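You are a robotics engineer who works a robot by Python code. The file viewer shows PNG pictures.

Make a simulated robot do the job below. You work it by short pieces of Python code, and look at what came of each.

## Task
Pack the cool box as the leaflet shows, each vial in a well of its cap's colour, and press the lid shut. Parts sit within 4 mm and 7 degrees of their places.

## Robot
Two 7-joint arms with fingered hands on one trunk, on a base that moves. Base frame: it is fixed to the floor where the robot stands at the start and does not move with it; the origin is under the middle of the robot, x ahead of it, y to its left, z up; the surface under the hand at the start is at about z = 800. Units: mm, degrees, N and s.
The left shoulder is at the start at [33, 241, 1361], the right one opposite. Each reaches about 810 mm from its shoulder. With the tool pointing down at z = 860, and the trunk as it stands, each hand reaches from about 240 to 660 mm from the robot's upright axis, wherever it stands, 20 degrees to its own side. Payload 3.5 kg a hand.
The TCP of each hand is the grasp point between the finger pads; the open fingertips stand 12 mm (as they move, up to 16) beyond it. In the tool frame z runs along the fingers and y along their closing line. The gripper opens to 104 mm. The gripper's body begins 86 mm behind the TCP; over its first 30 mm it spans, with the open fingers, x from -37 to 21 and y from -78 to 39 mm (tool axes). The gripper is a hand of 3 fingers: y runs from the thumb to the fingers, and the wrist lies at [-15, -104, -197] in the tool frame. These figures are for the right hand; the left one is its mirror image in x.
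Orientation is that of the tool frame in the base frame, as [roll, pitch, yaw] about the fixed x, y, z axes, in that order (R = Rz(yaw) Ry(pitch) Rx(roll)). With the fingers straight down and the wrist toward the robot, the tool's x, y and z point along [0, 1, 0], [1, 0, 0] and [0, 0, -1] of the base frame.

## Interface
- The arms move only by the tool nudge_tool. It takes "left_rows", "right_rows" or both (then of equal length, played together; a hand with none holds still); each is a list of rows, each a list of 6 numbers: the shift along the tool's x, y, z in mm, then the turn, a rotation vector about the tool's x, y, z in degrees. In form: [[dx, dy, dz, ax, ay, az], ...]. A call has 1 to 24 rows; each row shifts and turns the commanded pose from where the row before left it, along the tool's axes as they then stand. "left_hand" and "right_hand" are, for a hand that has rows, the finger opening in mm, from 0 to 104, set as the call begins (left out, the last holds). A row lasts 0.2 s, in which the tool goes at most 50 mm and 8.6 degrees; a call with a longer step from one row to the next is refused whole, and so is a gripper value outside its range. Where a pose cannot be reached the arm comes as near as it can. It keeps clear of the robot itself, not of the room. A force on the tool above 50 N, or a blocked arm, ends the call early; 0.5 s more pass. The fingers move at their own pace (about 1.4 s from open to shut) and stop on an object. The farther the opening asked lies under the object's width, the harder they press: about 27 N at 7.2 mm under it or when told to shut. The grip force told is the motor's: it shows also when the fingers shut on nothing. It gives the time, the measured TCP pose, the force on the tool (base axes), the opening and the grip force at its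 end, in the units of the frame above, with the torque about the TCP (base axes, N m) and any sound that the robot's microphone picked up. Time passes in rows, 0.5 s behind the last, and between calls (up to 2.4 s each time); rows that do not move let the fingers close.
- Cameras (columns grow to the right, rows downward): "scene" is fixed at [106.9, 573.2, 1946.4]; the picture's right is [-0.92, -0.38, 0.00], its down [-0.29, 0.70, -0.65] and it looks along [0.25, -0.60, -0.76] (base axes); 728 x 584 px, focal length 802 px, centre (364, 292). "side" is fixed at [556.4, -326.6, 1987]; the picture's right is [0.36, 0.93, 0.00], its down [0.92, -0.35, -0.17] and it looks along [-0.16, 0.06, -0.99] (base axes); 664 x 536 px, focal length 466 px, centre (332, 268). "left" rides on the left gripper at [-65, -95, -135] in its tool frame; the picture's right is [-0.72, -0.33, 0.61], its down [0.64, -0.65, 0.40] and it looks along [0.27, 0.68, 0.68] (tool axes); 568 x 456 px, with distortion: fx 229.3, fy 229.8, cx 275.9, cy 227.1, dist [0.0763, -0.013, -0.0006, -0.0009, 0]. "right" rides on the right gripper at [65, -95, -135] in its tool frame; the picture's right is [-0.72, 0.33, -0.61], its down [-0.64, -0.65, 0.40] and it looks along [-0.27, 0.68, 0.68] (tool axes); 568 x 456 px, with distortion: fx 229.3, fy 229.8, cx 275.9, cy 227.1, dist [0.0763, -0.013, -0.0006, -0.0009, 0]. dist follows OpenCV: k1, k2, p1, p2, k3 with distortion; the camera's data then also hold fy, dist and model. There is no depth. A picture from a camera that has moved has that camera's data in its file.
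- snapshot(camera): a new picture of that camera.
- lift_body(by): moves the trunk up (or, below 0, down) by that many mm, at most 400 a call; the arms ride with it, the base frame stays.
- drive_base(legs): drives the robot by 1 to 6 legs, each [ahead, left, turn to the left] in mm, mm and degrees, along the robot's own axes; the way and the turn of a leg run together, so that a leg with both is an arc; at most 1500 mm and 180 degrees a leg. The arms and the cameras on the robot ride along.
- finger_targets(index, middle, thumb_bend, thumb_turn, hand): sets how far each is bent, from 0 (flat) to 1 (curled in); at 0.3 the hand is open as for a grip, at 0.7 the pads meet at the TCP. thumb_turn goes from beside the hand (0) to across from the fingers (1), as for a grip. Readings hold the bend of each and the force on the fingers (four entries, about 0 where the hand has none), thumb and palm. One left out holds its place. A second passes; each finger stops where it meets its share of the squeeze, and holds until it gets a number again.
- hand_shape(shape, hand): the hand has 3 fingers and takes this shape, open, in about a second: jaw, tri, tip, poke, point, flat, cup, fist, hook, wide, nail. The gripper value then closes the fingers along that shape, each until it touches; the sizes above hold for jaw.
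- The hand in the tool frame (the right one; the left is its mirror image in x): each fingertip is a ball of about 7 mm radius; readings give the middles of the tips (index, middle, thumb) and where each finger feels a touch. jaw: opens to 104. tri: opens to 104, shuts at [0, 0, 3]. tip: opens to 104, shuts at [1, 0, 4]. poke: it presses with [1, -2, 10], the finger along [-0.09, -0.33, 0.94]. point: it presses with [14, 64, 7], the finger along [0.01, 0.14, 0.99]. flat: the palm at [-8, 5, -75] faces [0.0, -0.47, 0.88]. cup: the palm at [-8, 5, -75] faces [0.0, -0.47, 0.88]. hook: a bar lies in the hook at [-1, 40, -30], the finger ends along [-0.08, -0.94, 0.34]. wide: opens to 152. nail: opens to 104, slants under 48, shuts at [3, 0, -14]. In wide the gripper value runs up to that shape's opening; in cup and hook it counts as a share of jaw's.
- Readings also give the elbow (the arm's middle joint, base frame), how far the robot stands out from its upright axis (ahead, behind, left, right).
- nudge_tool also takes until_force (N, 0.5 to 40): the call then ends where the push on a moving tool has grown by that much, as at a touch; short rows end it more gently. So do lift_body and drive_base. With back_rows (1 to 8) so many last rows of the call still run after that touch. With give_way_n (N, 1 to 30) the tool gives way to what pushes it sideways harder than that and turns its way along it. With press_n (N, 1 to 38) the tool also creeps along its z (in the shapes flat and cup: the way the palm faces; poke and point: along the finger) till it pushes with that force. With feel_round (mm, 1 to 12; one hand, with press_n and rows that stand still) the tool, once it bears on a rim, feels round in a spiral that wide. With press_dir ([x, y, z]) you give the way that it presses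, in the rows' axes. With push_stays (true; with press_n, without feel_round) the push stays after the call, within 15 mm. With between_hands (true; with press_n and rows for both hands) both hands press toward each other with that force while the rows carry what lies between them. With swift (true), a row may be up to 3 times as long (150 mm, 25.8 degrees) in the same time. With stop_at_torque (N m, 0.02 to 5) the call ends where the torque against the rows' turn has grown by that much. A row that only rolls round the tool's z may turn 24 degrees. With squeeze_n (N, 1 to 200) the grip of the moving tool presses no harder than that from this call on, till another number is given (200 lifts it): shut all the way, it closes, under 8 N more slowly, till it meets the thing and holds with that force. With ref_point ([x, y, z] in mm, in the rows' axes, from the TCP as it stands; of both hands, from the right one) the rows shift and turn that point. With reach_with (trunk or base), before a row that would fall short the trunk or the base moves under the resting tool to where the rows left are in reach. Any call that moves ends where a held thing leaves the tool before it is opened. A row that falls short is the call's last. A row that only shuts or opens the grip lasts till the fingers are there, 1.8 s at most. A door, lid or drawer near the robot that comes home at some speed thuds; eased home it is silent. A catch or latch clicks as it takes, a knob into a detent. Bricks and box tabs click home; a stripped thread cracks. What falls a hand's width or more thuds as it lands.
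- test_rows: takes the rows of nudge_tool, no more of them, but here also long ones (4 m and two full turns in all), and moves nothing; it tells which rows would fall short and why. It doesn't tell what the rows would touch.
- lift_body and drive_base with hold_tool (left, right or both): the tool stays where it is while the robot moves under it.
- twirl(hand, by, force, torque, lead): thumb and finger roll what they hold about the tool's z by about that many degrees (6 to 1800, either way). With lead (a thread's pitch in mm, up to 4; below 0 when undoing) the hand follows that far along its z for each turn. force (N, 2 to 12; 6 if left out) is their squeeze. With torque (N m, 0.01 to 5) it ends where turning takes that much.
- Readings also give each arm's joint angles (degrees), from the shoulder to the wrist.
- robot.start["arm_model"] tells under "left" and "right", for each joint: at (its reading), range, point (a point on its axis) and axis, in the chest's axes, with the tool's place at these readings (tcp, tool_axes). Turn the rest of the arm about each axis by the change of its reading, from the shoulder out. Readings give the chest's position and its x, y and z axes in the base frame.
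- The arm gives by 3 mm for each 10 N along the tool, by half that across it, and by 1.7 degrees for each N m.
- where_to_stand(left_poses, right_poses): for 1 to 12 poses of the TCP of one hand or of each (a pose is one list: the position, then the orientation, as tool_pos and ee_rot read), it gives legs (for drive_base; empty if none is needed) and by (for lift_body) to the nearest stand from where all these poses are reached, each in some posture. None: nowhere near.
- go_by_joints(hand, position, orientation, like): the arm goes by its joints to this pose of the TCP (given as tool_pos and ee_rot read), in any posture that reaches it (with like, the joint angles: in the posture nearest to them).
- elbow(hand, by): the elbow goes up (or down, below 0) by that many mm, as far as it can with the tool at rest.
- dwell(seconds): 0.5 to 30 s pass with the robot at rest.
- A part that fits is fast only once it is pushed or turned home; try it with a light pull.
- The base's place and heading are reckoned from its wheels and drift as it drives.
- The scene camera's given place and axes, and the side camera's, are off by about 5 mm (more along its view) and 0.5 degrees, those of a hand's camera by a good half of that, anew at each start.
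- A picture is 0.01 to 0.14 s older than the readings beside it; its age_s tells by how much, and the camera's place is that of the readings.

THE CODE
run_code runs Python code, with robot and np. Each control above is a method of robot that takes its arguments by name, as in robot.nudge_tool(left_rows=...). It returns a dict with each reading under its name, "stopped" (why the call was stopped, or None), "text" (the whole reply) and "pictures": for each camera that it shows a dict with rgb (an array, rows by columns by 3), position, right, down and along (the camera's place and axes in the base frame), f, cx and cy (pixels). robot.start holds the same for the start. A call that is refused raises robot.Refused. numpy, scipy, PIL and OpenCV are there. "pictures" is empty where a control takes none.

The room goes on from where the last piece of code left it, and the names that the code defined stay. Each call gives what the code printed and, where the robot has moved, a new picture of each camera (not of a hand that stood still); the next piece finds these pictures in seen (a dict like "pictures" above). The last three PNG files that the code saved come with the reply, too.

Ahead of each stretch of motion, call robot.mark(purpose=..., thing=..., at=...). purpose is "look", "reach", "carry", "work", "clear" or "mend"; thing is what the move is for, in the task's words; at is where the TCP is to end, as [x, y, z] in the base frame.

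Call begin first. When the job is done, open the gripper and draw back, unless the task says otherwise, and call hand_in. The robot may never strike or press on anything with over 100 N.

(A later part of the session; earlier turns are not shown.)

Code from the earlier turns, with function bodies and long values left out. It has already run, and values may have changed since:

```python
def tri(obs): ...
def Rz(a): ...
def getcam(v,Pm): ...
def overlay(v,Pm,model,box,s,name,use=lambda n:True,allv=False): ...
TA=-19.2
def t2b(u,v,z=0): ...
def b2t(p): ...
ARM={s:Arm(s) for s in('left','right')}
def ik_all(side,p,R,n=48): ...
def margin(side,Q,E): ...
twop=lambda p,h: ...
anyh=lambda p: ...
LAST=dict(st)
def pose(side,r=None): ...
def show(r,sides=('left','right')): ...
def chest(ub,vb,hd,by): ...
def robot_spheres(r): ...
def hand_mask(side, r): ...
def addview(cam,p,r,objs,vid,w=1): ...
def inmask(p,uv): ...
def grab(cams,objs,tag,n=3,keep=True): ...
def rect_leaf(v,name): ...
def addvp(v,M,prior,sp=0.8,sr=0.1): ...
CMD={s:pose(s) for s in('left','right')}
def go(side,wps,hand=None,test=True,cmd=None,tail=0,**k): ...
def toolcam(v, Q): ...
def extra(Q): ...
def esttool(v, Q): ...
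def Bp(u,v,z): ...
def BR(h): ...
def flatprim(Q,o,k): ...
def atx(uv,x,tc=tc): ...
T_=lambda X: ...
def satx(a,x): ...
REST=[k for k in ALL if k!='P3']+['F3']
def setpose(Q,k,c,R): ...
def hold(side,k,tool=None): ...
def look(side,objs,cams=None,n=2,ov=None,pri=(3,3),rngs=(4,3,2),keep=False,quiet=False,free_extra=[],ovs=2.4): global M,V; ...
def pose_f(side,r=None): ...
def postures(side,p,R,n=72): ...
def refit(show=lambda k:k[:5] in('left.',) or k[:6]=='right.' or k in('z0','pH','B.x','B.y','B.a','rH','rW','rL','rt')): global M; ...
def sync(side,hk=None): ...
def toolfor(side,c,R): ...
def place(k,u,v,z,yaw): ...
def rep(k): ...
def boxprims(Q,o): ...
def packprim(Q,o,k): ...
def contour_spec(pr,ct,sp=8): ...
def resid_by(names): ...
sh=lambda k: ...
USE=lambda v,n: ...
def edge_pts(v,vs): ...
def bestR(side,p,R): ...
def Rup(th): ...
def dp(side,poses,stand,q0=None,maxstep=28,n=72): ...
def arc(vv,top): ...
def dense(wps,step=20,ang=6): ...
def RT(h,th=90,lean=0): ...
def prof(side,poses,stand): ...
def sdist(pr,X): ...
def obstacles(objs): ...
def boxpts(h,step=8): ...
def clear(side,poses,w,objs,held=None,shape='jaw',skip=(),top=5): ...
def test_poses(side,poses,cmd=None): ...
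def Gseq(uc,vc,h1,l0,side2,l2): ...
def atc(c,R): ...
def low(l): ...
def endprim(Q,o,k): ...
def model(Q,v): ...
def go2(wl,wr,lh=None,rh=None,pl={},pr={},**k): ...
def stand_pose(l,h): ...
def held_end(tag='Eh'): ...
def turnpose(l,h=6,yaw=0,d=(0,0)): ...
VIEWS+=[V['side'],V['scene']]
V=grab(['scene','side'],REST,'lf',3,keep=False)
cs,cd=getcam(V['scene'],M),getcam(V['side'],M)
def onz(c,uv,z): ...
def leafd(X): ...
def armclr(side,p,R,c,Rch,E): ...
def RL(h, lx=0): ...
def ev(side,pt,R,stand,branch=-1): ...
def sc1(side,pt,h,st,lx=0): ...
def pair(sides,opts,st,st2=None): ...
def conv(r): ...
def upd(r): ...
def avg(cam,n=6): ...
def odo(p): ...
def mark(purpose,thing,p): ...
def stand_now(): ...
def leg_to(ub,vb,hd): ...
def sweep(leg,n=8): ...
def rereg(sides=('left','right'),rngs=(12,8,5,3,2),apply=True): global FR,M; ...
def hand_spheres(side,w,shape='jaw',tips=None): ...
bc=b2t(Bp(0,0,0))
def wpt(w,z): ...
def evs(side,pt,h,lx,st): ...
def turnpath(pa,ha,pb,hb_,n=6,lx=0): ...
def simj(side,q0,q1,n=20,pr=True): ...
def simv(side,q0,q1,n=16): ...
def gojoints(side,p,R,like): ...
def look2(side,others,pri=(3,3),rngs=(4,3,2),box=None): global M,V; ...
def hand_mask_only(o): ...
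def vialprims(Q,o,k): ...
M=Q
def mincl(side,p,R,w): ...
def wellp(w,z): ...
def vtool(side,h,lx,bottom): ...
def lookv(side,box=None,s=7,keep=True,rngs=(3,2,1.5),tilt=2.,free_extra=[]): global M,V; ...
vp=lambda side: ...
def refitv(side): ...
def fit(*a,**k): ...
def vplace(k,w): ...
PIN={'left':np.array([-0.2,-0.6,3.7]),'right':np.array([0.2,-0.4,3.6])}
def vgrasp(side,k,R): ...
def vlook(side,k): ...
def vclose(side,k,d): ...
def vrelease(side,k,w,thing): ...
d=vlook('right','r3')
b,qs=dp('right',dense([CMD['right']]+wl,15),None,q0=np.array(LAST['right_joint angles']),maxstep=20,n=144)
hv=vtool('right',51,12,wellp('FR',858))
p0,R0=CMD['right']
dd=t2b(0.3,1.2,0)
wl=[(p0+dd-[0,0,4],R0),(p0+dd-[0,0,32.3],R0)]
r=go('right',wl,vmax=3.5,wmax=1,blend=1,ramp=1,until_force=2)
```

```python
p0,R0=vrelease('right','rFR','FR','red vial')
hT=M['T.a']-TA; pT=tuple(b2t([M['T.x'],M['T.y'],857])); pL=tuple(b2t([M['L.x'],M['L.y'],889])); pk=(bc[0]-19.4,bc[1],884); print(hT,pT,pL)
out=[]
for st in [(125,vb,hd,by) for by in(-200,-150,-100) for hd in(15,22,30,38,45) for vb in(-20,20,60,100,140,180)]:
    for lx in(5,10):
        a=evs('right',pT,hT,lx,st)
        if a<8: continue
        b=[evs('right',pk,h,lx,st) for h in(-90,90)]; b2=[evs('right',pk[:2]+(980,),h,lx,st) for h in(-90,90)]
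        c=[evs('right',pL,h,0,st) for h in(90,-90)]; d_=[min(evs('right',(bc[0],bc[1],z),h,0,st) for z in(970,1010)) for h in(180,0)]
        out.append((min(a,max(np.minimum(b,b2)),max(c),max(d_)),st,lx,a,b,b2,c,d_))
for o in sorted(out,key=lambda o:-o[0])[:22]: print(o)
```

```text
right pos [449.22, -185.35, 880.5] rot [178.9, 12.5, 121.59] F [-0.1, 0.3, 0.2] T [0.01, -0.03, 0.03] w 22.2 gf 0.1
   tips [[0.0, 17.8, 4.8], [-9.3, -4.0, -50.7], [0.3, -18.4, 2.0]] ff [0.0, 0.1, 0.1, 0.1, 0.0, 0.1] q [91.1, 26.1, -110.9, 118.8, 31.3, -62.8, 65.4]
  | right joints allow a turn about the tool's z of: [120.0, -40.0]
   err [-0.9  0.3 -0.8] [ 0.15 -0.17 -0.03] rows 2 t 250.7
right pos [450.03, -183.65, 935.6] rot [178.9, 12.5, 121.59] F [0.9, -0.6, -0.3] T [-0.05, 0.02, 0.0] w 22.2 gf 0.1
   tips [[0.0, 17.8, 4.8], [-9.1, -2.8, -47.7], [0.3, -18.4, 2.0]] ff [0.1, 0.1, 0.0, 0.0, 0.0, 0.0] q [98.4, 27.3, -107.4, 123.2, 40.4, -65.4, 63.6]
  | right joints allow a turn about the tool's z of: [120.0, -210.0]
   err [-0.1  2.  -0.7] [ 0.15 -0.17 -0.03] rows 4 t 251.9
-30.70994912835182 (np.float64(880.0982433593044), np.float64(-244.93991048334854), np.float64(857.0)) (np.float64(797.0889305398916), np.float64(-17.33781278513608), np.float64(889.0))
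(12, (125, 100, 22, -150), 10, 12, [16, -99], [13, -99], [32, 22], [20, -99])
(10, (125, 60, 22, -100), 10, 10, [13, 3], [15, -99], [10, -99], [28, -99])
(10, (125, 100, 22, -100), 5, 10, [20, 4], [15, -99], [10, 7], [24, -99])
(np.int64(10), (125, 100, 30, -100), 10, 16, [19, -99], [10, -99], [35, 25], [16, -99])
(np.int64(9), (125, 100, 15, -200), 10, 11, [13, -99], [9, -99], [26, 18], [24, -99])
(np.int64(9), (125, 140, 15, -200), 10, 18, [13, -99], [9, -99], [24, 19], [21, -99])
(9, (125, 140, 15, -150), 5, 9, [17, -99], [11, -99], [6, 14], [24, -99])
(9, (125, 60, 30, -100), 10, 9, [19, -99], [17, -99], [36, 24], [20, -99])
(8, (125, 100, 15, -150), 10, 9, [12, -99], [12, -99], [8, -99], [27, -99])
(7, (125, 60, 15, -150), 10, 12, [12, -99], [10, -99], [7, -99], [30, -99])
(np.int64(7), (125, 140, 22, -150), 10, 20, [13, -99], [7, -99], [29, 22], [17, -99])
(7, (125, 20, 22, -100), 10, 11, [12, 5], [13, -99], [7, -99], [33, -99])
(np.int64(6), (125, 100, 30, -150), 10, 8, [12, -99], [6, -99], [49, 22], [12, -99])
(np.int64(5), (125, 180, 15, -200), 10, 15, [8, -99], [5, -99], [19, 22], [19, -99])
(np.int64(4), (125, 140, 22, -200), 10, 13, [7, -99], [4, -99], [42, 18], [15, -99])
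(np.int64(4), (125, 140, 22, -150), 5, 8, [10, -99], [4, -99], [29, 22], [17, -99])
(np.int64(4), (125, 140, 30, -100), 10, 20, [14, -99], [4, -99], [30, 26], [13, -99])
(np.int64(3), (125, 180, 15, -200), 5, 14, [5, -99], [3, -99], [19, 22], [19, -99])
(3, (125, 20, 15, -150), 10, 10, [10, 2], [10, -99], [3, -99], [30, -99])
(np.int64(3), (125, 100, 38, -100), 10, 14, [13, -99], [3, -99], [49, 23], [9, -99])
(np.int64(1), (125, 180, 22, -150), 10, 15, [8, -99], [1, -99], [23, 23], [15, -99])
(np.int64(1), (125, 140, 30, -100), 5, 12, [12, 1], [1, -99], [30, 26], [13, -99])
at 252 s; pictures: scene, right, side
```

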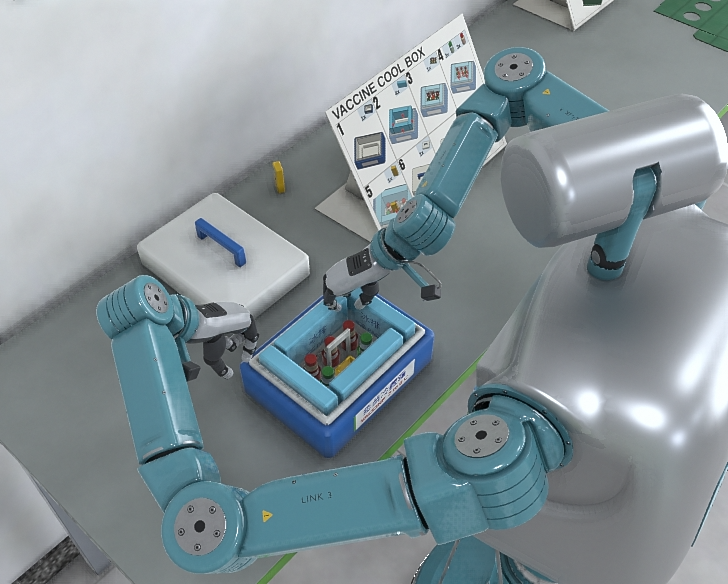

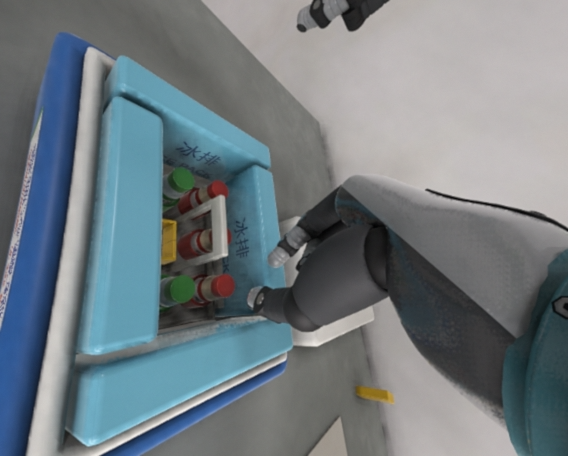

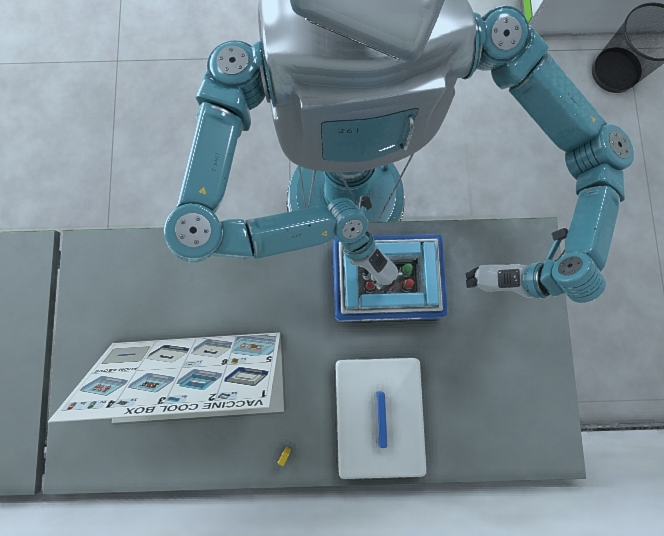

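```python
vv={v['id']:v for v in VIEWS}
c44,c51=getcam(vv['left44'],M),getcam(vv['left51'],M)
print('wedge foot',b2t(onz(c44,(301,146),803)).round(),b2t(onz(c51,(404,67),803)).round(),'plate',b2t(onz(c44,(329,182),801)).round(),b2t(onz(c51,(390,99),801)).round())
_leafd=leafd
def leafd(X):
    T=np.asarray(X)@Rz(TA); P=T[...,[0,2]]; a=np.array([592.,800]); e=np.array([744.,1067])-a
    t=np.clip(((P-a)@e)/(e@e),0,1); d=np.maximum(np.linalg.norm(P-a-t[...,None]*e,axis=-1)-3,0)
    dv=np.maximum(np.maximum(T[...,1]+251,-680-T[...,1]),0)
    return np.minimum(np.hypot(d,dv),_leafd(np.asarray(X)+t2b(0,60,0)))
for side,sts,lxs,hl in(('left',[(125,vb,hd,by) for by in(-200,-150,-100,-60) for hd in(-15,-22,-30,-38,-45) for vb in(-320,-280,-240,-200,-160,-120)],(0,5,10),(-90,90)),('right',[(125,vb,hd,by) for by in(-200,-150,-100,-60) for hd in(15,22,30,38,45) for vb in(20,60,100,140,180)],(5,10),(90,-90))):
  out=[]
  for st in sts:
    for lx in lxs:
        a=evs(side,pT,hT,lx,st)
        if a<8: continue
        b=min(evs(side,pk[:2]+(z,),-90,lx,st) for z in(884,980))
        c=[evs(side,pL,h,0,st) for h in hl]; d_=min(evs(side,(bc[0],bc[1],z),180,0,st) for z in(970,1010))
        out.append((min(a,b,c[0],d_),st,lx,a,b,c,d_))
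  print(side)
  for o in sorted(out,key=lambda o:-o[0])[:10]: print(o)
```

```text
wedge foot [ 775. -335.  803.] [ 775. -333.  803.] plate [ 783. -252.  801.] [ 784. -252.  801.]
left
(15, (125, -320, -30, -200), 0, 31, 17, [25, 24], 15)
(15, (125, -320, -30, -200), 5, 33, 15, [25, 24], 15)
(15, (125, -320, -45, -200), 0, 31, 20, [24, -3], 15)
(15, (125, -320, -45, -200), 5, 33, 21, [24, -3], 15)
(15, (125, -320, -45, -200), 10, 31, 18, [24, -3], 15)
(15, (125, -320, -38, -150), 0, 31, 20, [19, 24], 15)
(15, (125, -320, -38, -150), 5, 33, 20, [19, 24], 15)
(15, (125, -320, -38, -150), 10, 31, 16, [19, 24], 15)
(15, (125, -320, -45, -150), 0, 31, 24, [21, 12], 15)
(15, (125, -320, -45, -150), 5, 33, 23, [21, 12], 15)
right
(14, (125, 60, 38, -60), 10, 15, 14, [38, 26], 16)
(13, (125, 100, 22, -150), 10, 14, 13, [32, 22], 20)
(13, (125, 20, 30, -60), 10, 13, 14, [14, -99], 29)
(12, (125, 100, 30, -60), 5, 12, 13, [15, 17], 20)
(11, (125, 60, 30, -100), 10, 11, 17, [36, 24], 20)
(11, (125, 60, 30, -60), 10, 11, 15, [16, 3], 24)
(10, (125, 60, 22, -100), 10, 10, 13, [10, -99], 28)
(10, (125, 100, 22, -100), 5, 12, 15, [10, 7], 24)
(10, (125, 100, 30, -100), 10, 18, 10, [35, 25], 16)
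(9, (125, 100, 15, -200), 10, 13, 9, [26, 18], 24)
at 252 s; pictures: none, as the robot has not moved
```

```python
_ik=ik_all
def ik_all(side,p,R,n=48):
    Q_,E_,L=_ik(side,p,R,n)
    if len(Q_)==0: return Q_,E_,L
    w=lambda x:(x+180)%360-180; Q2=Q_.copy(); Q2[:,0]=w(Q_[:,0]+180); Q2[:,1]=w(180-Q_[:,1]); Q2[:,2]=w(Q_[:,2]+180)
    Q_=np.vstack([Q_,Q2]); E_=np.vstack([E_,E_]); k=(np.minimum(Q_-ARM[side].rng[:,0],ARM[side].rng[:,1]-Q_).min(1)>-25)
    return Q_[k],E_[k],L
out=[]
for st in [(ub,vb,hd,-150) for ub in(110,125) for hd in(-26,-32,-38,-44) for vb in(-380,-350,-320,-290,-260,-230,-200)]:
    a=evs('left',pT,hT,4,st)
    if a<8: continue
    b=min(evs('left',pk[:2]+(z,),-90,4,st) for z in(884,980))
    for lx in(0,-8):
        c=evs('left',pL,-90,lx,st); d_=min(evs('left',(bc[0],bc[1],z),180,lx,st) for z in(970,1010))
        out.append((min(a,b,c,d_),st,lx,a,b,c,d_))
for o in sorted(out,key=lambda o:-o[0])[:12]: print(o)
st=(125,-320,-38,-150)
for pt,h,lx in((pT,hT,4),(pk,-90,4),(pL,-90,0),((bc[0],bc[1],970),180,0),((bc[0],bc[1],1010),180,0)): print(ev('left',pt,RL(h,lx),st))
```

```text
(21, (125, -350, -38, -150), -8, 33, 21, 28, 23)
(20, (110, -320, -38, -150), -8, 33, 20, 30, 21)
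(20, (110, -320, -44, -150), -8, 33, 20, 32, 22)
(20, (125, -350, -44, -150), -8, 33, 20, 29, 24)
(19, (125, -320, -32, -150), -8, 33, 19, 37, 19)
(19, (125, -320, -38, -150), -8, 33, 20, 40, 19)
(19, (125, -320, -44, -150), -8, 33, 23, 33, 19)
(18, (110, -320, -32, -150), -8, 33, 18, 24, 22)
(18, (125, -320, -26, -150), -8, 33, 18, 28, 20)
(18, (125, -350, -32, -150), -8, 33, 18, 24, 23)
(17, (110, -290, -38, -150), -8, 33, 17, 42, 17)
(17, (110, -290, -44, -150), -8, 33, 20, 37, 17)
(69, 507, 33, array([ 44.,  64., -41.,  71.,  71., -44.,   7.]))
(24, 353, 160, array([ 107.,   51.,  114.,  117., -107.,  -87.,  148.]))
(32, 566, 105, array([  34.,   78.,  -36.,   39.,  127.,  -83., -103.]))
(15, 304, 80, array([ 124.,   19.,  107.,  129., -142.,  -55.,  104.]))
(15, 301, 77, array([ 126.,   15.,  100.,  129., -146.,  -60.,  102.]))
at 252 s; pictures: none, as the robot has not moved
```

```python
def seqs(side,lt,ll,hl=-90,hl2=-180):
    T_=lambda p,h,lx,dz=0,du=0,dv=0:(t2b(p[0]+du,p[1]+dv,p[2]+dz),RL(h,lx)); pb=(bc[0],bc[1],970)
    tag=[T_(pT,hT,lt),T_(pT,hT,lt,50,0,30),T_((700,-100,990),-60,lt),T_(pk,-90,lt,100),T_(pk,-90,lt)]
    lid=[T_(pk,-90,lt,80),T_(pL,hl,ll,70),T_(pL,hl,ll),T_(pL,hl,ll,120),T_((620,0,1010),(hl+hl2)/2,ll),T_(pb,hl2,ll,40),T_(pb,hl2,ll)]
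    return dense(tag,25,8),dense(lid,25,8)
def dpn(side,poses,st,f0=lambda Q:(Q[:,2]<0)&(Q[:,4]>0)&(Q[:,5]<0),n=72,maxstep=22):
    c,Rch=chest(*st) if st is not None else (np.array(LAST['chest position']),np.array(LAST['chest axes']).T); prev=None; hist=[]
    for p,R in poses:
        Q_,E_,L=ik_all(side,Rch.T@(p-c),Rch.T@R,n)
        if len(Q_)==0: return -99,None
        m=np.minimum(margin(side,Q_,E_),585-L)
        if prev is None: val=np.where(f0(Q_),m,-99); bk=None
        else:
            D=abs(Q_[:,None]-prev[0][None]).max(2); Vv=np.where(D<maxstep,prev[1][None]-D*1e-3,-99); bk=Vv.argmax(1); val=np.minimum(m,Vv.max(1))
        prev=(Q_,val); hist.append((Q_,bk))
    i=val.argmax(); b=val[i]; qs=[]
    for Q_,bk in hist[::-1]: qs.append(Q_[i]); i=bk[i] if bk is not None else i
    return round(b),np.array(qs[::-1]).round().astype(int)
tg,ld=seqs('left',4,-8); out=[]
for st in [(ub,vb,hd,by) for by in(-150,-90) for ub in(100,125) for hd in(-20,-28,-36,-44) for vb in(-380,-330,-280,-230,-180)]:
    a,qa=dpn('left',tg,st)
    if a<0: continue
    b,qb=dpn('left',ld,st); out.append((min(a,b),st,a,b,qa[-1].tolist(),qb[-1].tolist() if qb is not None else None))
for o in sorted(out,key=lambda o:-o[0])[:14]: print(o)
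```

```text
(14, (100, -280, -28, -150), 14, 14, [-51, 36, 57, 123, 99, -88, -74], [33, 115, -53, 123, 127, -84, -151])
(10, (125, -330, -20, -150), 19, 10, [82, 119, -110, 118, 125, -56, -94], [18, 115, -40, 119, 127, -84, -158])
(10, (125, -280, -28, -150), 11, 10, [-50, 30, 59, 127, 97, -92, -75], [48, 115, -65, 128, 123, -87, -147])
(10, (100, -230, -36, -90), 10, 12, [-44, 20, 52, 123, 84, -91, -77], [34, 111, -67, 125, 122, -71, -146])
(9, (125, -280, -20, -150), 12, 9, [49, 114, -88, 126, 135, -38, -95], [9, 112, -26, 124, 128, -82, -147])
(9, (125, -330, -28, -150), 9, 9, [-51, 30, 64, 118, 99, -97, -83], [57, 119, -75, 122, 120, -92, -156])
(9, (125, -330, -36, -90), 9, 10, [-52, 20, 62, 109, 92, -95, -94], [64, 123, -98, 119, 113, -83, -160])
(9, (125, -280, -36, -90), 12, 9, [-48, 16, 59, 118, 88, -95, -86], [59, 118, -92, 126, 115, -78, -151])
(7, (100, -230, -28, -150), 7, 8, [-44, 36, 51, 130, 93, -88, -64], [25, 110, -40, 126, 127, -82, -140])
(7, (125, -230, -36, -90), 7, 8, [-48, 16, 52, 126, 84, -90, -78], [39, 114, -74, 130, 119, -69, -144])
(6, (100, -230, -36, -150), 7, 6, [-46, 21, 62, 130, 93, -96, -70], [52, 119, -70, 130, 125, -83, -143])
(6, (125, -230, -28, -90), 6, 9, [-39, 24, 43, 126, 81, -92, -73], [14, 104, -42, 127, 119, -73, -139])
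(5, (100, -330, -28, -150), 11, 5, [-52, 36, 62, 114, 101, -93, -83], [52, 116, -70, 117, 121, -93, -157])
(5, (125, -230, -20, -150), 5, 5, [50, 109, -86, 133, 122, -33, -77], [6, 88, -6, 127, 119, -99, -124])
at 252 s; pictures: none, as the robot has not moved
```

```python
A2=(122,-175,-36,-150); lt=5; RTg=RL(hT,lt); cT=np.array([M['T.x'],M['T.y'],M['z0']]); pgT=cT+[0,0,M['tH']-9]-RTg@PIN['left']
xT=RL(hT)[:,0]
pre=(t2b(650,20,990),RL(-42,lt))
appr=[(t2b(820,-105,965),RTg),(pgT+t2b(8,52,42),RTg),(pgT+24*xT+[0,0,12],RTg),(pgT,RTg)]
def leafclr(side,poses,w,shape='tip'):
    C,rad,nm=hand_spheres(side,w,shape); sg=1 if side=='right' else -1
    C=np.vstack([C,[55*sg,-100,-175]]); rad=np.append(np.minimum(rad,48),20); nm=nm+['cable']
    D=np.array([leafd(p+C@R.T)-rad for p,R in poses]); i,j=np.unravel_index(D.argmin(),D.shape); print('leaf/wall',round(D.min()),nm[j],C[j].round(),'@',i,'of',len(poses))
ps=dense([pre]+appr,6); leafclr('left',ps,46); clear('left',ps,46,REST,shape='tip')
b,qs=dpn('left',dense([pre]+appr,20),A2); print(b,qs[::5].tolist())
for F_ in[(125,vb,hd,-150) for vb in(-60,-25,10) for hd in(26,32)]+[(110,-25,32,-150)]:
    tg=dense([(t2b(520,120,1000),RL(-80,lt)),(t2b(pk[0],pk[1],985),RL(-90,lt)),(t2b(*pk),RL(-90,lt))],25,8)
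    res=[dpn('left',tg,F_)[0]]
    for ll in(0,6):
        ld=dense([(t2b(600,-80,1000),RL(90,ll)),(t2b(pL[0],pL[1],950),RL(90,ll)),(t2b(*pL),RL(90,ll)),(t2b(pL[0]-20,pL[1],1010),RL(90,ll)),(t2b(620,0,1015),RL(135,ll)),(t2b(bc[0],bc[1],1015),RL(180,ll)),(t2b(bc[0],bc[1],970),RL(180,ll))],25,8)
        b,qs=dpn('right',ld,F_); res+=[b,qs[-1].tolist() if qs is not None else None,ev('right',pL,RL(90,ll),F_)[1:3]]
    print(F_,res)
```

```text
leaf/wall 21 middle [ 12.  40. -42.] @ 66 of 72
clear: T/thumb 7.3@70, T/index 9.0@71, T/middle 21.9@71, occleaf/body 34.5@71, table/thumb 42.9@71 of 72
17 [[46, 125, -68, 127, 115, -20, -12], [22, 112, -40, 116, 93, -23, 19], [27, 73, -15, 99, 68, -62, 20], [46, 54, -26, 80, 56, -65, 13], [54, 38, -27, 59, 47, -59, 6]]
(125, -60, 26, -150) [36, 22, [85, 31, -82, 105, 116, -88, -81], (554, 27), 18, [72, 31, -66, 108, 108, -94, -80], (534, 27)]
(125, -60, 32, -150) [29, 17, [71, 37, -66, 111, 110, -95, -73], (532, 16), 13, [62, 37, -54, 115, 105, -99, -75], (512, 19)]
(125, -25, 26, -150) [31, 21, [80, 37, -78, 111, 115, -91, -80], (547, 30), 16, [71, 38, -66, 114, 110, -93, -81], (527, 30)]
(125, -25, 32, -150) [24, 16, [70, 44, -65, 117, 111, -95, -74], (526, 21), 12, [59, 43, -52, 121, 107, -98, -76], (506, 24)]
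(125, 10, 26, -150) [25, 21, [81, 44, -79, 116, 116, -90, -81], (542, 35), 16, [64, 43, -59, 119, 110, -97, -81], (522, 34)]
(125, 10, 32, -150) [18, 17, [68, 50, -64, 123, 113, -94, -76], (522, 28), 12, [55, 50, -48, 125, 109, -98, -78], (502, 30)]
(110, -25, 32, -150) [22, 20, [76, 45, -72, 114, 114, -92, -79], (540, 30), 15, [65, 46, -58, 118, 110, -95, -80], (520, 31)]
at 252 s; pictures: none, as the robot has not moved
```

```python
sp,sh_=stand_now()
def rob(x,y,z): return sp+Rz(sh_)@np.array([x,y,z],float)
p0,R0=CMD['right']
wr=[(p0+[0,0,45]+t2b(0,-30,0),RL(53,10)),(rob(400,-280,1000),RL(sh_-TA+62,0))]
wl=[(rob(480,400,1000),RL(sh_-TA-8,lt))]
clear('right',dense([CMD['right']]+wr,8),22,REST,shape='tip')
mark('reach','yellow tag',pgT)
r=go2(wl,wr,lh=46,pl=dict(vmax=30,wmax=8.3,ramp=1.5),pr=dict(vmax=30))
leg=leg_to(*A2[:3]); print(leg); sweep(leg)
look('left',REST,cams=['side','scene'],keep=True,quiet=True); VIEWS.append(V['side']); VIEWS.append(V['scene'])
refit(show=lambda k:k.split('.')[0] in('gNL','gNR','rFL','rFM','rFR') and k[-2:]=='.z' or k[:2] in('T.','L.'))
overlay(V['side'],M,model,(325,230,455,330),10,'b.png',lambda n:n[-3:]=='cap')
```

```text
clear: PF/index 23.5@0, PR/thumb 24.5@0, KBbar/index 32.2@0, KBbar/thumb 34.3@0, PF/thumb 36.9@0 of 36
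left pos [574.43, 230.0, 997.4] rot [180.0, 5.4, 70.19] F [-0.3, 0.0, 0.3] T [0.01, 0.0, -0.03] w 44.5 gf 0.2
   tips [[-1.0, 30.1, 4.7], [9.5, -3.1, -47.1], [-0.3, -30.4, 2.6]] ff [0.1, 0.0, 0.0, 0.0, 0.1, 0.0] q [57.1, 84.9, -50.6, 110.6, 79.7, -53.9, 20.7]
right pos [355.88, -418.61, 999.7] rot [179.7, 0.0, 139.99] F [0.8, 0.2, -0.1] T [0.02, 0.0, 0.02] w 22.2 gf 0.0
   tips [[0.0, 17.8, 4.8], [-8.3, -2.9, -46.3], [0.3, -18.4, 2.0]] ff [0.0, 0.0, 0.0, 0.0, 0.0, 0.1] q [111.9, 82.7, -108.2, 123.4, 105.9, -51.8, -27.6]
  | left joints allow a turn about the tool's z of: [170.0, -160.0]
  | right joints allow a turn about the tool's z of: [60.0, -170.0]
left err [ 1.5  0.3 -2.6]
right err [-1.9  1.6 -0.3]
[109.18817727671247, -99.6764431320884, -43.59224173389553]
left ends [ 747. -134.  997.] leaflet 87 elbow [ 534.  194. 1189.] 366
clear: occleaf/index 82.4@7, occleaf/body 86.7@7 of 8
right ends [ 280. -634. 1000.] leaflet 181 elbow [ -87. -685. 1215.] 471
clear: occleaf/middle 183.7@0, table/thumb 186.0@0 of 8
base [[57.0, -66.0], [71.0, -78.0], [83.0, -92.0], [94.0, -107.0], [103.0, -123.0], [111.0, -140.0], [117.0, -157.0], [122.0, -175.0]]
L.x 747.02±0.23; L.y -278.51±0.21; L.a 70.76±0.04; T.x 750.50±0.34; T.y -520.72±0.38; T.a -50.00±0.49; gNL.z 827.56±0.32; rFL.z 827.59±0.39; rFM.z 827.12±0.62; gNR.z 827.49±0.60; rFR.z 827.26±0.85
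at 255 s; pictures: scene, right, left, side, b.png
```

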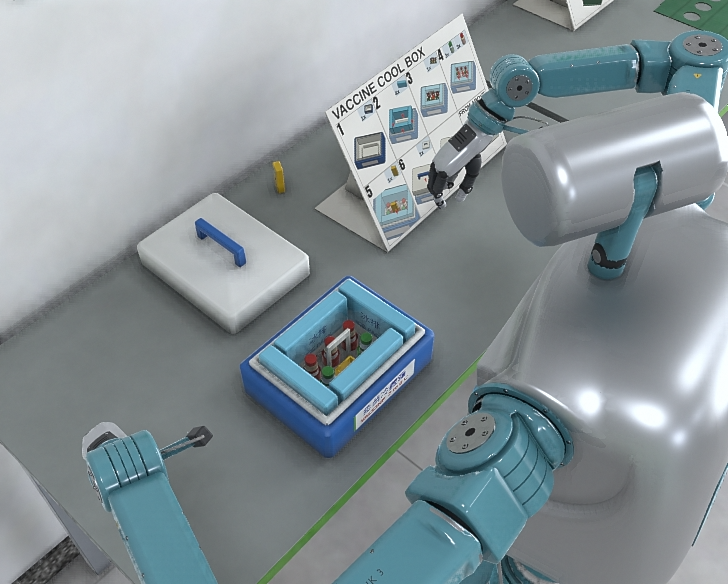

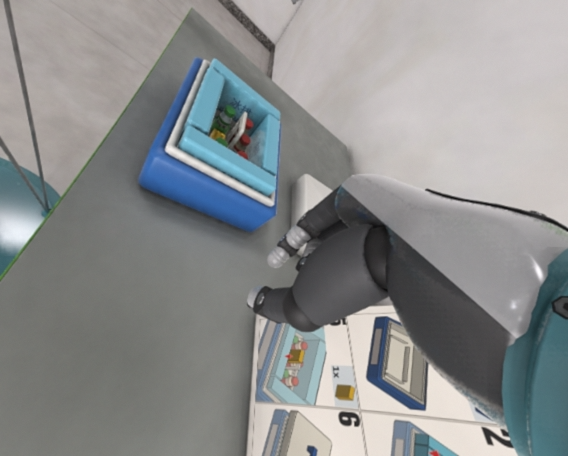

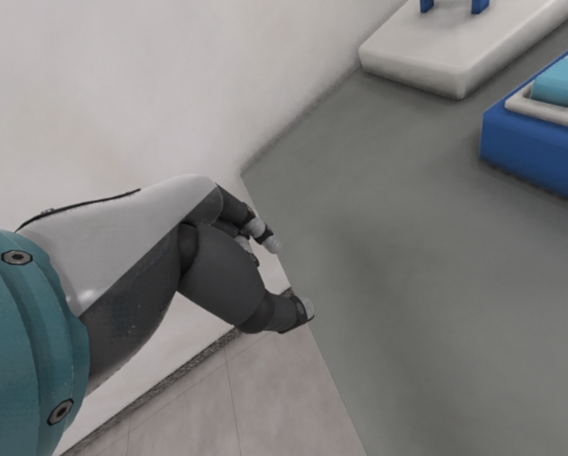

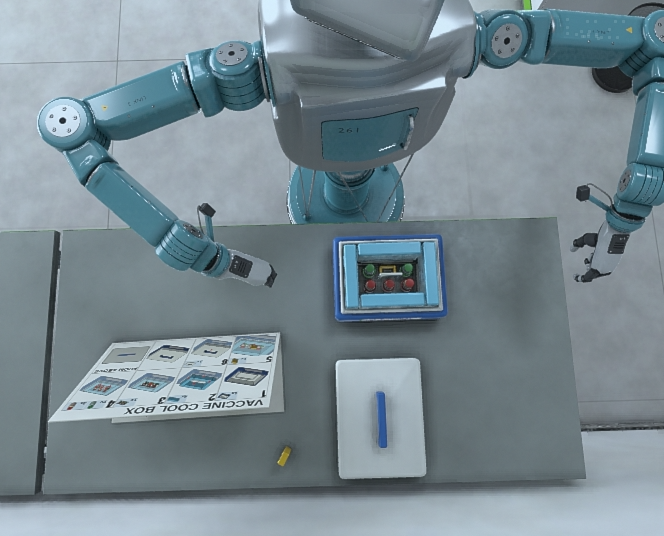

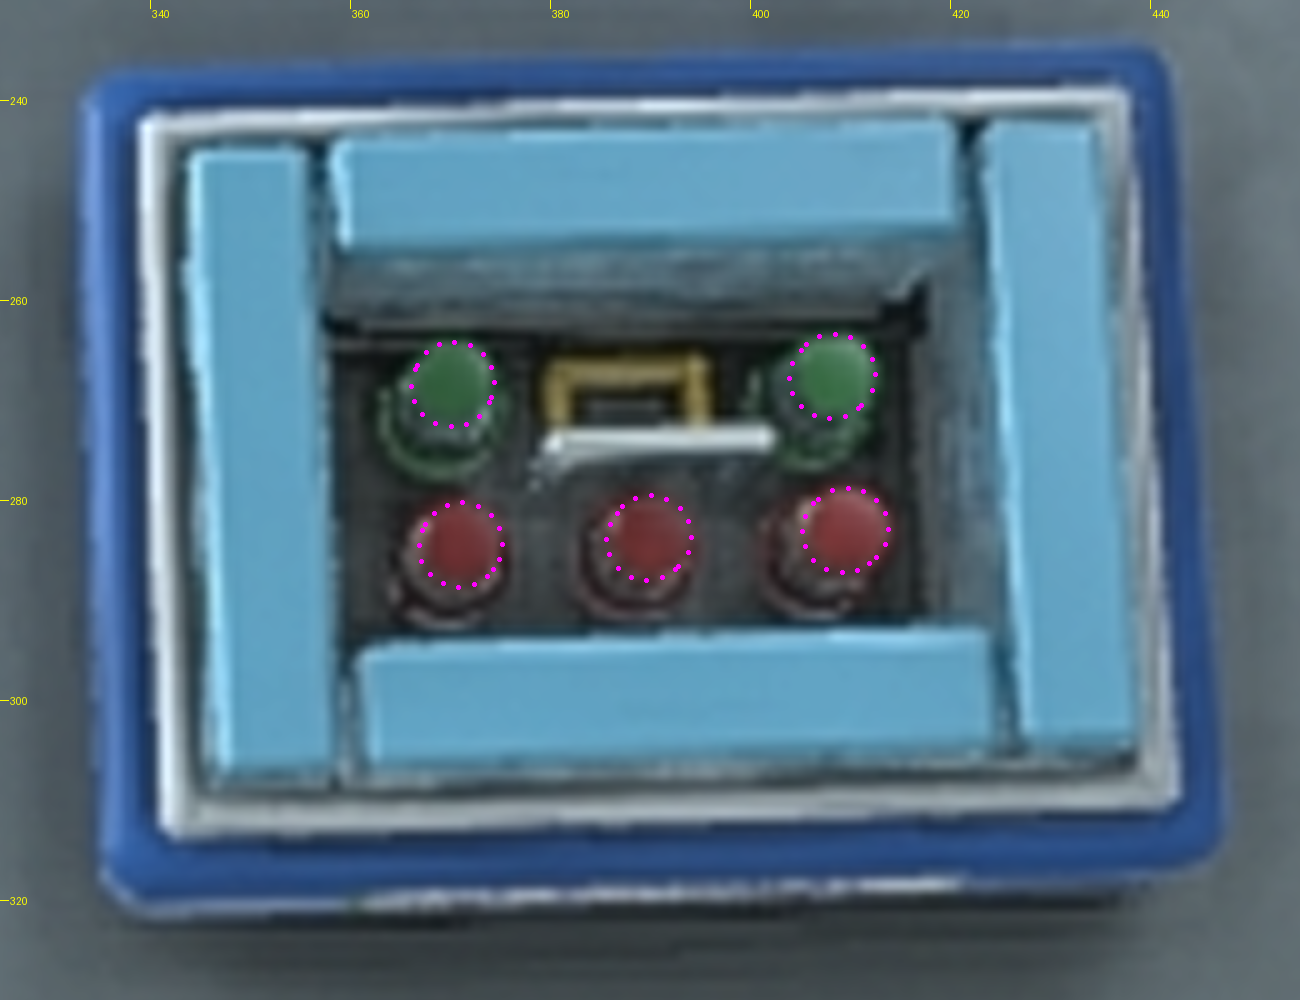

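```python
def drive(leg,**k):
    r=upd(robot.drive_base(legs=[leg],**k)); show(r); print(b2t(stand_now()[0]).round(1),stand_now()[1]-TA,r['clock'])
    for s in('left','right'): CMD[s]=pose(s); print(s,b2t(CMD[s][0]).round(1))
    return r
r=drive(leg)
rereg()
```

```text
left pos [658.23, -376.2, 997.2] rot [180.0, 5.4, 25.69] F [1.4, -0.5, -0.4] T [0.02, 0.0, 0.01] w 44.5 gf 0.1
   tips [[-1.0, 30.1, 4.7], [9.5, -3.1, -47.1], [-0.3, -30.4, 2.6]] ff [0.0, 0.1, 0.0, 0.0, 0.0, 0.0] q [57.2, 84.8, -50.6, 110.7, 79.7, -54.0, 20.6]
right pos [49.4, -686.9, 998.9] rot [179.7, 0.0, 95.79] F [0.1, 0.0, -0.3] T [0.0, 0.0, 0.0] w 22.2 gf 0.1
   tips [[0.0, 17.8, 4.8], [-8.3, -2.9, -46.3], [0.3, -18.4, 2.0]] ff [0.0, 0.0, 0.1, 0.0, 0.1, 0.0] q [111.9, 82.6, -108.2, 123.4, 105.9, -51.8, -27.5]
[ 122.3 -167.9    0. ] -37.007758266104474 257.4
left [ 745.3 -138.8  997.2]
right [ 272.6 -632.4  998.9]
[('left90', 87, 0.09)]
left90.x -1.84±1.48; left90.y 5.33±1.33; left90.z -1.78±0.71; left90.a -0.39±0.24; left90.b -0.14±0.24; left90.c -0.44±0.12
left est-read [2.1 5.7 0. ] [0.01 0.01 0.56]
[('right91', 47, 0.1)]
right91.x -2.66±5.63; right91.y -0.30±4.59; right91.z -0.67±5.95; right91.a 0.18±0.32; right91.b -0.06±0.39; right91.c -0.19±0.47
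right est-read [0.3 0.2 0.4] [-0.03 -0.03  0.2 ]
shift [-0.86  1.13  0.36] res [-1.9 -0.9 -1.   1.9  0.9  0.8]
stand [ 121.1 -167.1    0. ] -36.65
at 257 s; pictures: scene, right, left, side, a.png, b.png
```

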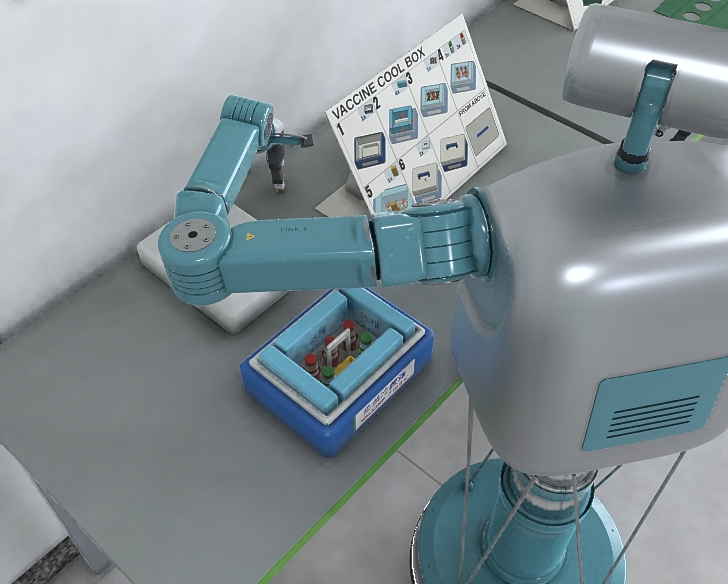

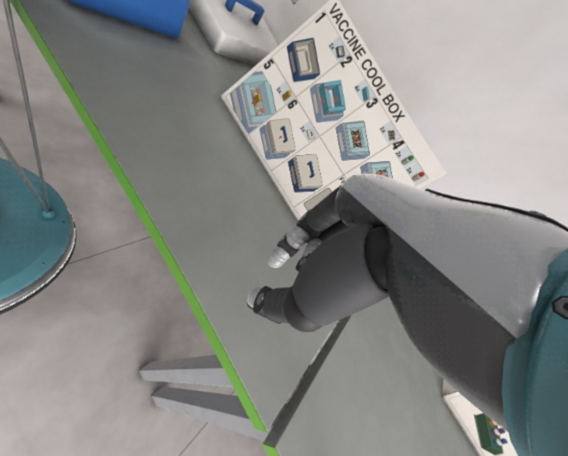

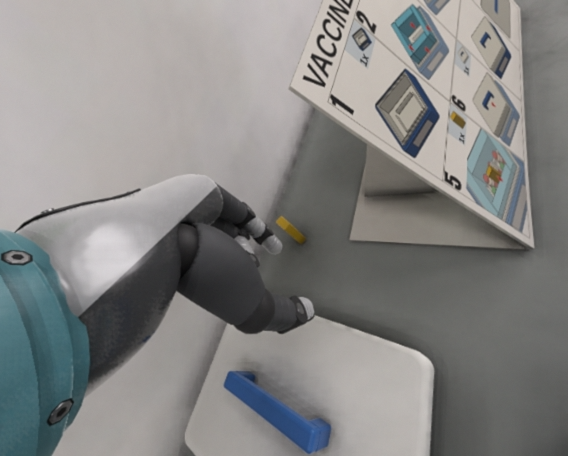

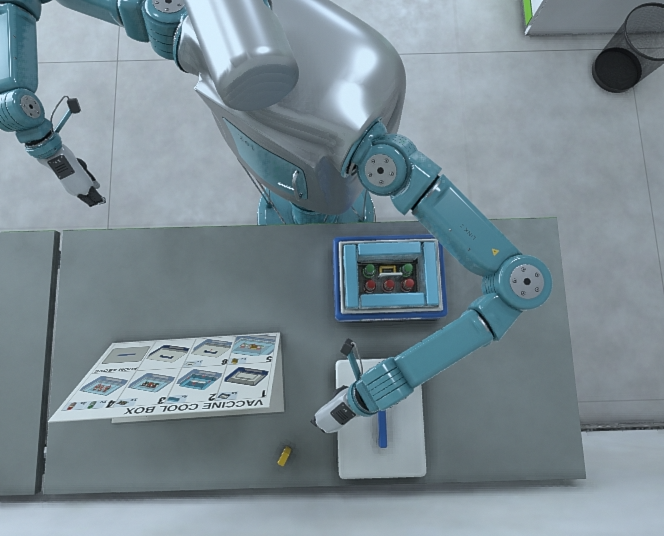

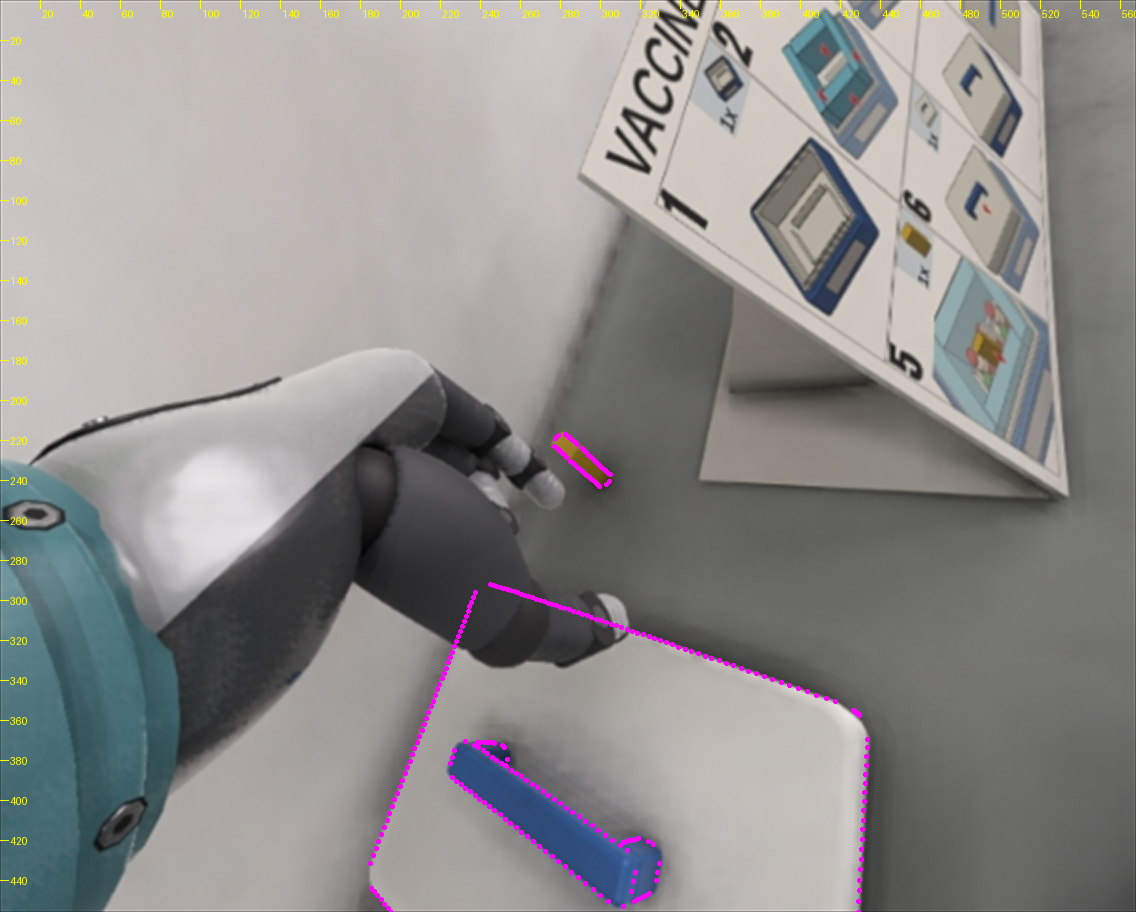

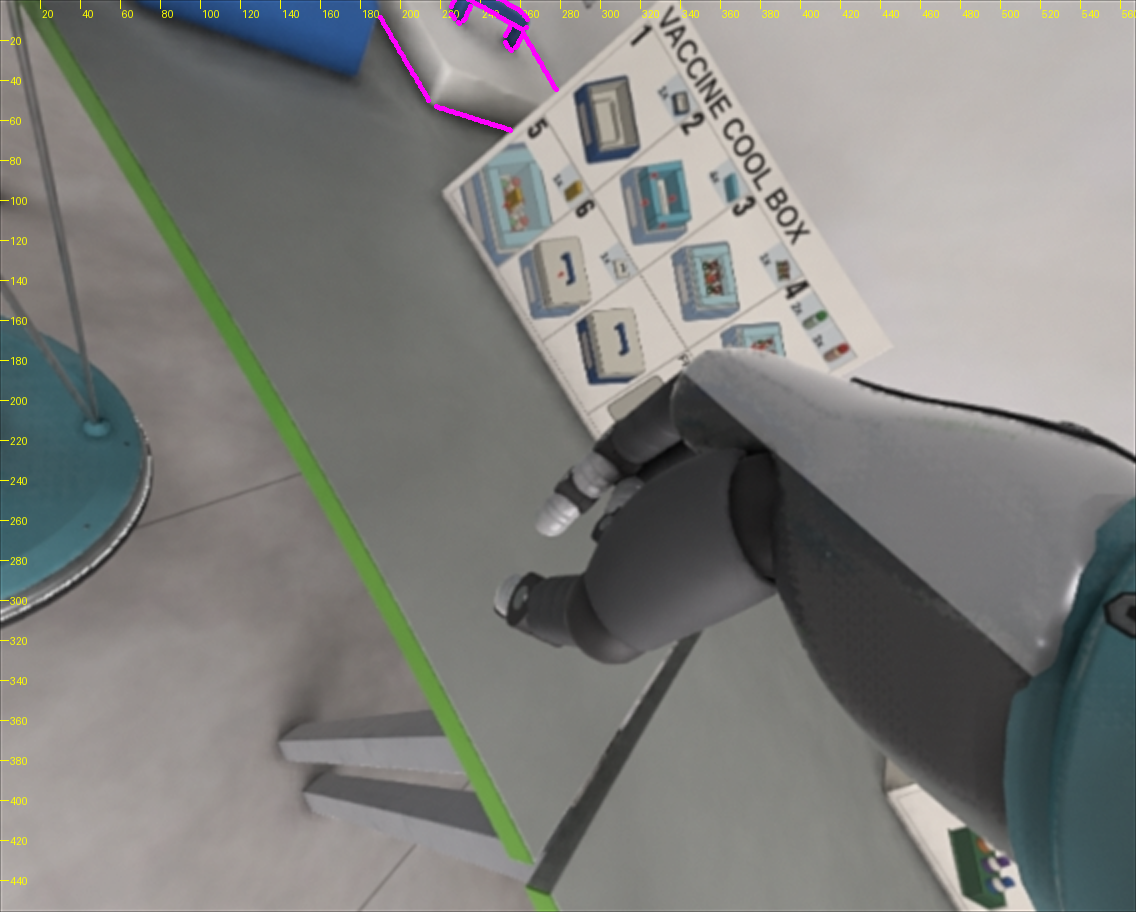

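```python
rereg(('left',),rngs=(6,4,2))
look('left',REST,keep=True); sync('left'); cl=getcam(V['left'],M)
print('corner px',cl.proj(t2b(743,-253,1065)).round(1),'seen (290,88)', b2t(tri([(cl,(290,88)),(cs,(326,110.5)),(cd,(268.5,409.5))])).round())
print('wall',[b2t(onz(cl,uv,800)).round().tolist() for uv in((311,110),(285,180))])
cT=np.array([M['T.x'],M['T.y'],M['z0']]); hT=M['T.a']-TA; RTg=RL(hT,lt); pgT=cT+[0,0,M['tH']-9]-RTg@PIN['left']; xT=RL(hT)[:,0]
appr=[(t2b(845,-160,945),RTg),(pgT+t2b(6,50,42),RTg),(pgT+24*xT+[0,0,12],RTg),(pgT,RTg)]
ps=dense([CMD['left']]+appr,6); leafclr('left',ps,46); clear('left',ps,46,REST,shape='tip')
go('left',appr,vmax=22,blend=14,rampout=4,test='only')
b,qs=dpn('left',dense([CMD['left']]+appr,20),None,f0=lambda Q:abs(Q-LAST['left_joint angles']).max(1)<20); print(b,qs[::3].tolist())
```

```text
[('left92', 87, 0.09)]
left92.x -1.55±1.50; left92.y 1.93±1.36; left92.z 0.43±0.72; left92.a -0.15±0.24; left92.b -0.02±0.24; left92.c -0.19±0.12
left est-read [1.8 1.  0. ] [-0.04 -0.03  0.2 ]
shift [ 1.16 -1.08  0.2 ] res [0. 0. 0.]
stand [ 122.5 -167.7    0. ] -36.45
[('left93', 87, 0.11)]

tool [ 660.  -370.4  997.2] box [ 278.5 -150.9  997.2] vs cmd [-0.2 -0.1  0. ] [-0.   -0.07  0.02] vs reading [-0.2 -0.1  0. ]
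corner px [288.4  83.6] seen (290,88) [ 743. -253. 1063.]
wall [[972.0, -610.0, 800.0], [971.0, -388.0, 800.0]]
leaf/wall 22 middle [ 12.  40. -42.] @ 40 of 46
clear: T/thumb 7.3@45, T/index 9.0@44, T/middle 21.9@45, occleaf/body 34.4@45, table/thumb 42.9@45 of 46
15 every row is in reach
left fingertips at the last pose, as now bent (base frame): [[767.0, -548.0, 853.0], [756.0, -514.0, 903.0], [728.0, -501.0, 854.0]]
33 [[40, 83, -32, 111, 79, -56, 20], [40, 69, -26, 100, 66, -65, 20], [43, 55, -21, 86, 54, -69, 17], [48, 44, -21, 72, 48, -67, 9], [52, 37, -21, 61, 44, -62, 4], [52, 32, -22, 59, 39, -60, 6]]
at 257 s; pictures: scene, side, a.png
```

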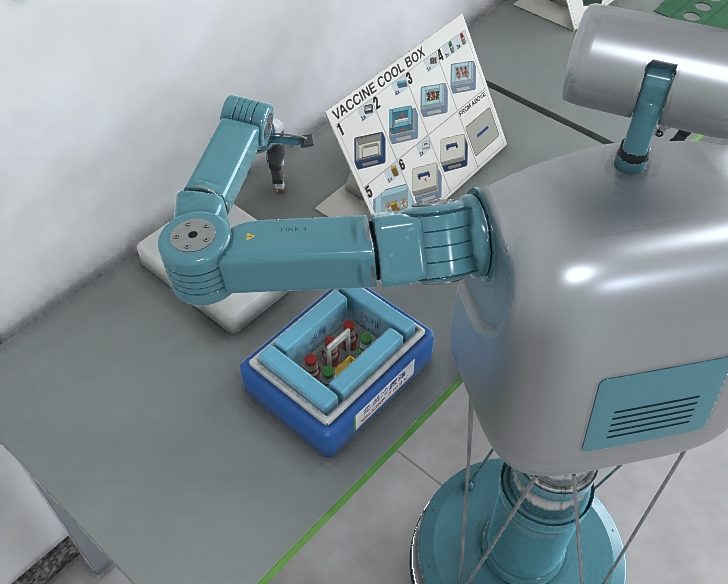

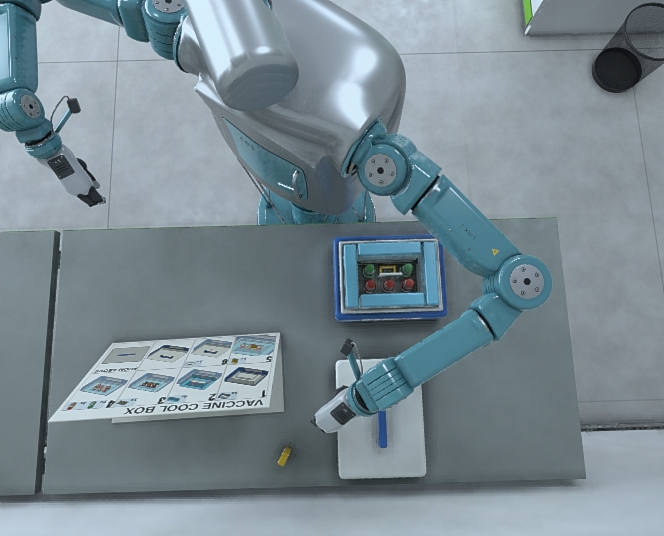

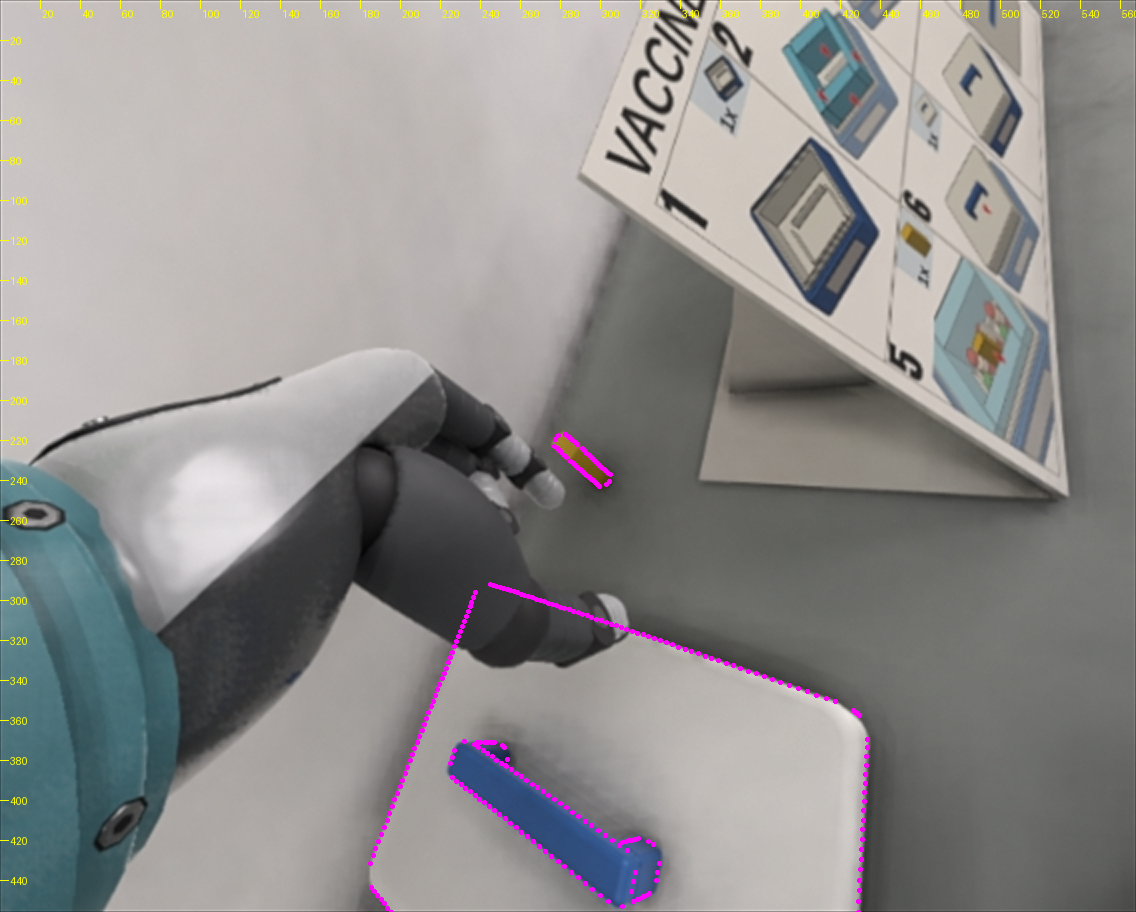

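```python
r=go('left',appr[:3],vmax=22,blend=14,rampout=3)
look('left',REST,cams=['side','scene'],keep=True,ov=(200,180,400,360),ovs=6,free_extra=['T.x','T.y','T.a']); refit(show=lambda k:k[:2]=='T.' or k in('tL','tW','tH')); sync('left')
cT=np.array([M['T.x'],M['T.y'],M['z0']]); print(CMD['left'][1].T@(cT+[0,0,M['tH']-9]-CMD['left'][0]), M['T.a']-TA)
```

```text
left pos [771.04, -507.3, 869.7] rot [-179.9, 5.1, 39.85] F [-0.5, 0.1, 0.6] T [0.04, 0.0, 0.0] w 44.5 gf 0.2
   tips [[-1.0, 30.1, 4.7], [9.5, -3.1, -47.1], [-0.3, -30.4, 2.6]] ff [0.1, 0.1, 0.0, 0.1, 0.0, 0.0] q [63.7, 44.5, -53.9, 56.1, 61.7, -48.9, 13.4]
  | left joints allow a turn about the tool's z of: [30.0, -70.0]
   err [ 1.4 -1.9  1.2] [ 0.01  0.14 -0.16] rows 13 t 260.5
[('left94', 31, 0.05), ('side94', 177, 0.2), ('scene94', 483, 0.16)]
T.x 750.57±0.65; T.y -522.46±0.55; T.a -49.88±0.87
tool [ 770.3 -509.1  867.5] box [ 428.  -246.   867.5] vs cmd [ 0.6 -3.7 -1. ] [-0.04  0.19 -0.07] vs reading [-0.7 -1.8 -2.2]
T.x 750.65±0.33; T.y -520.90±0.35; T.a -49.85±0.43; tL 29.02±0.49; tW 14.43±0.18; tH 61.81±0.36
[-22.261274    -2.73193881  16.79032468] -30.65164260908698
at 261 s; pictures: scene, left, side, a.png
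```

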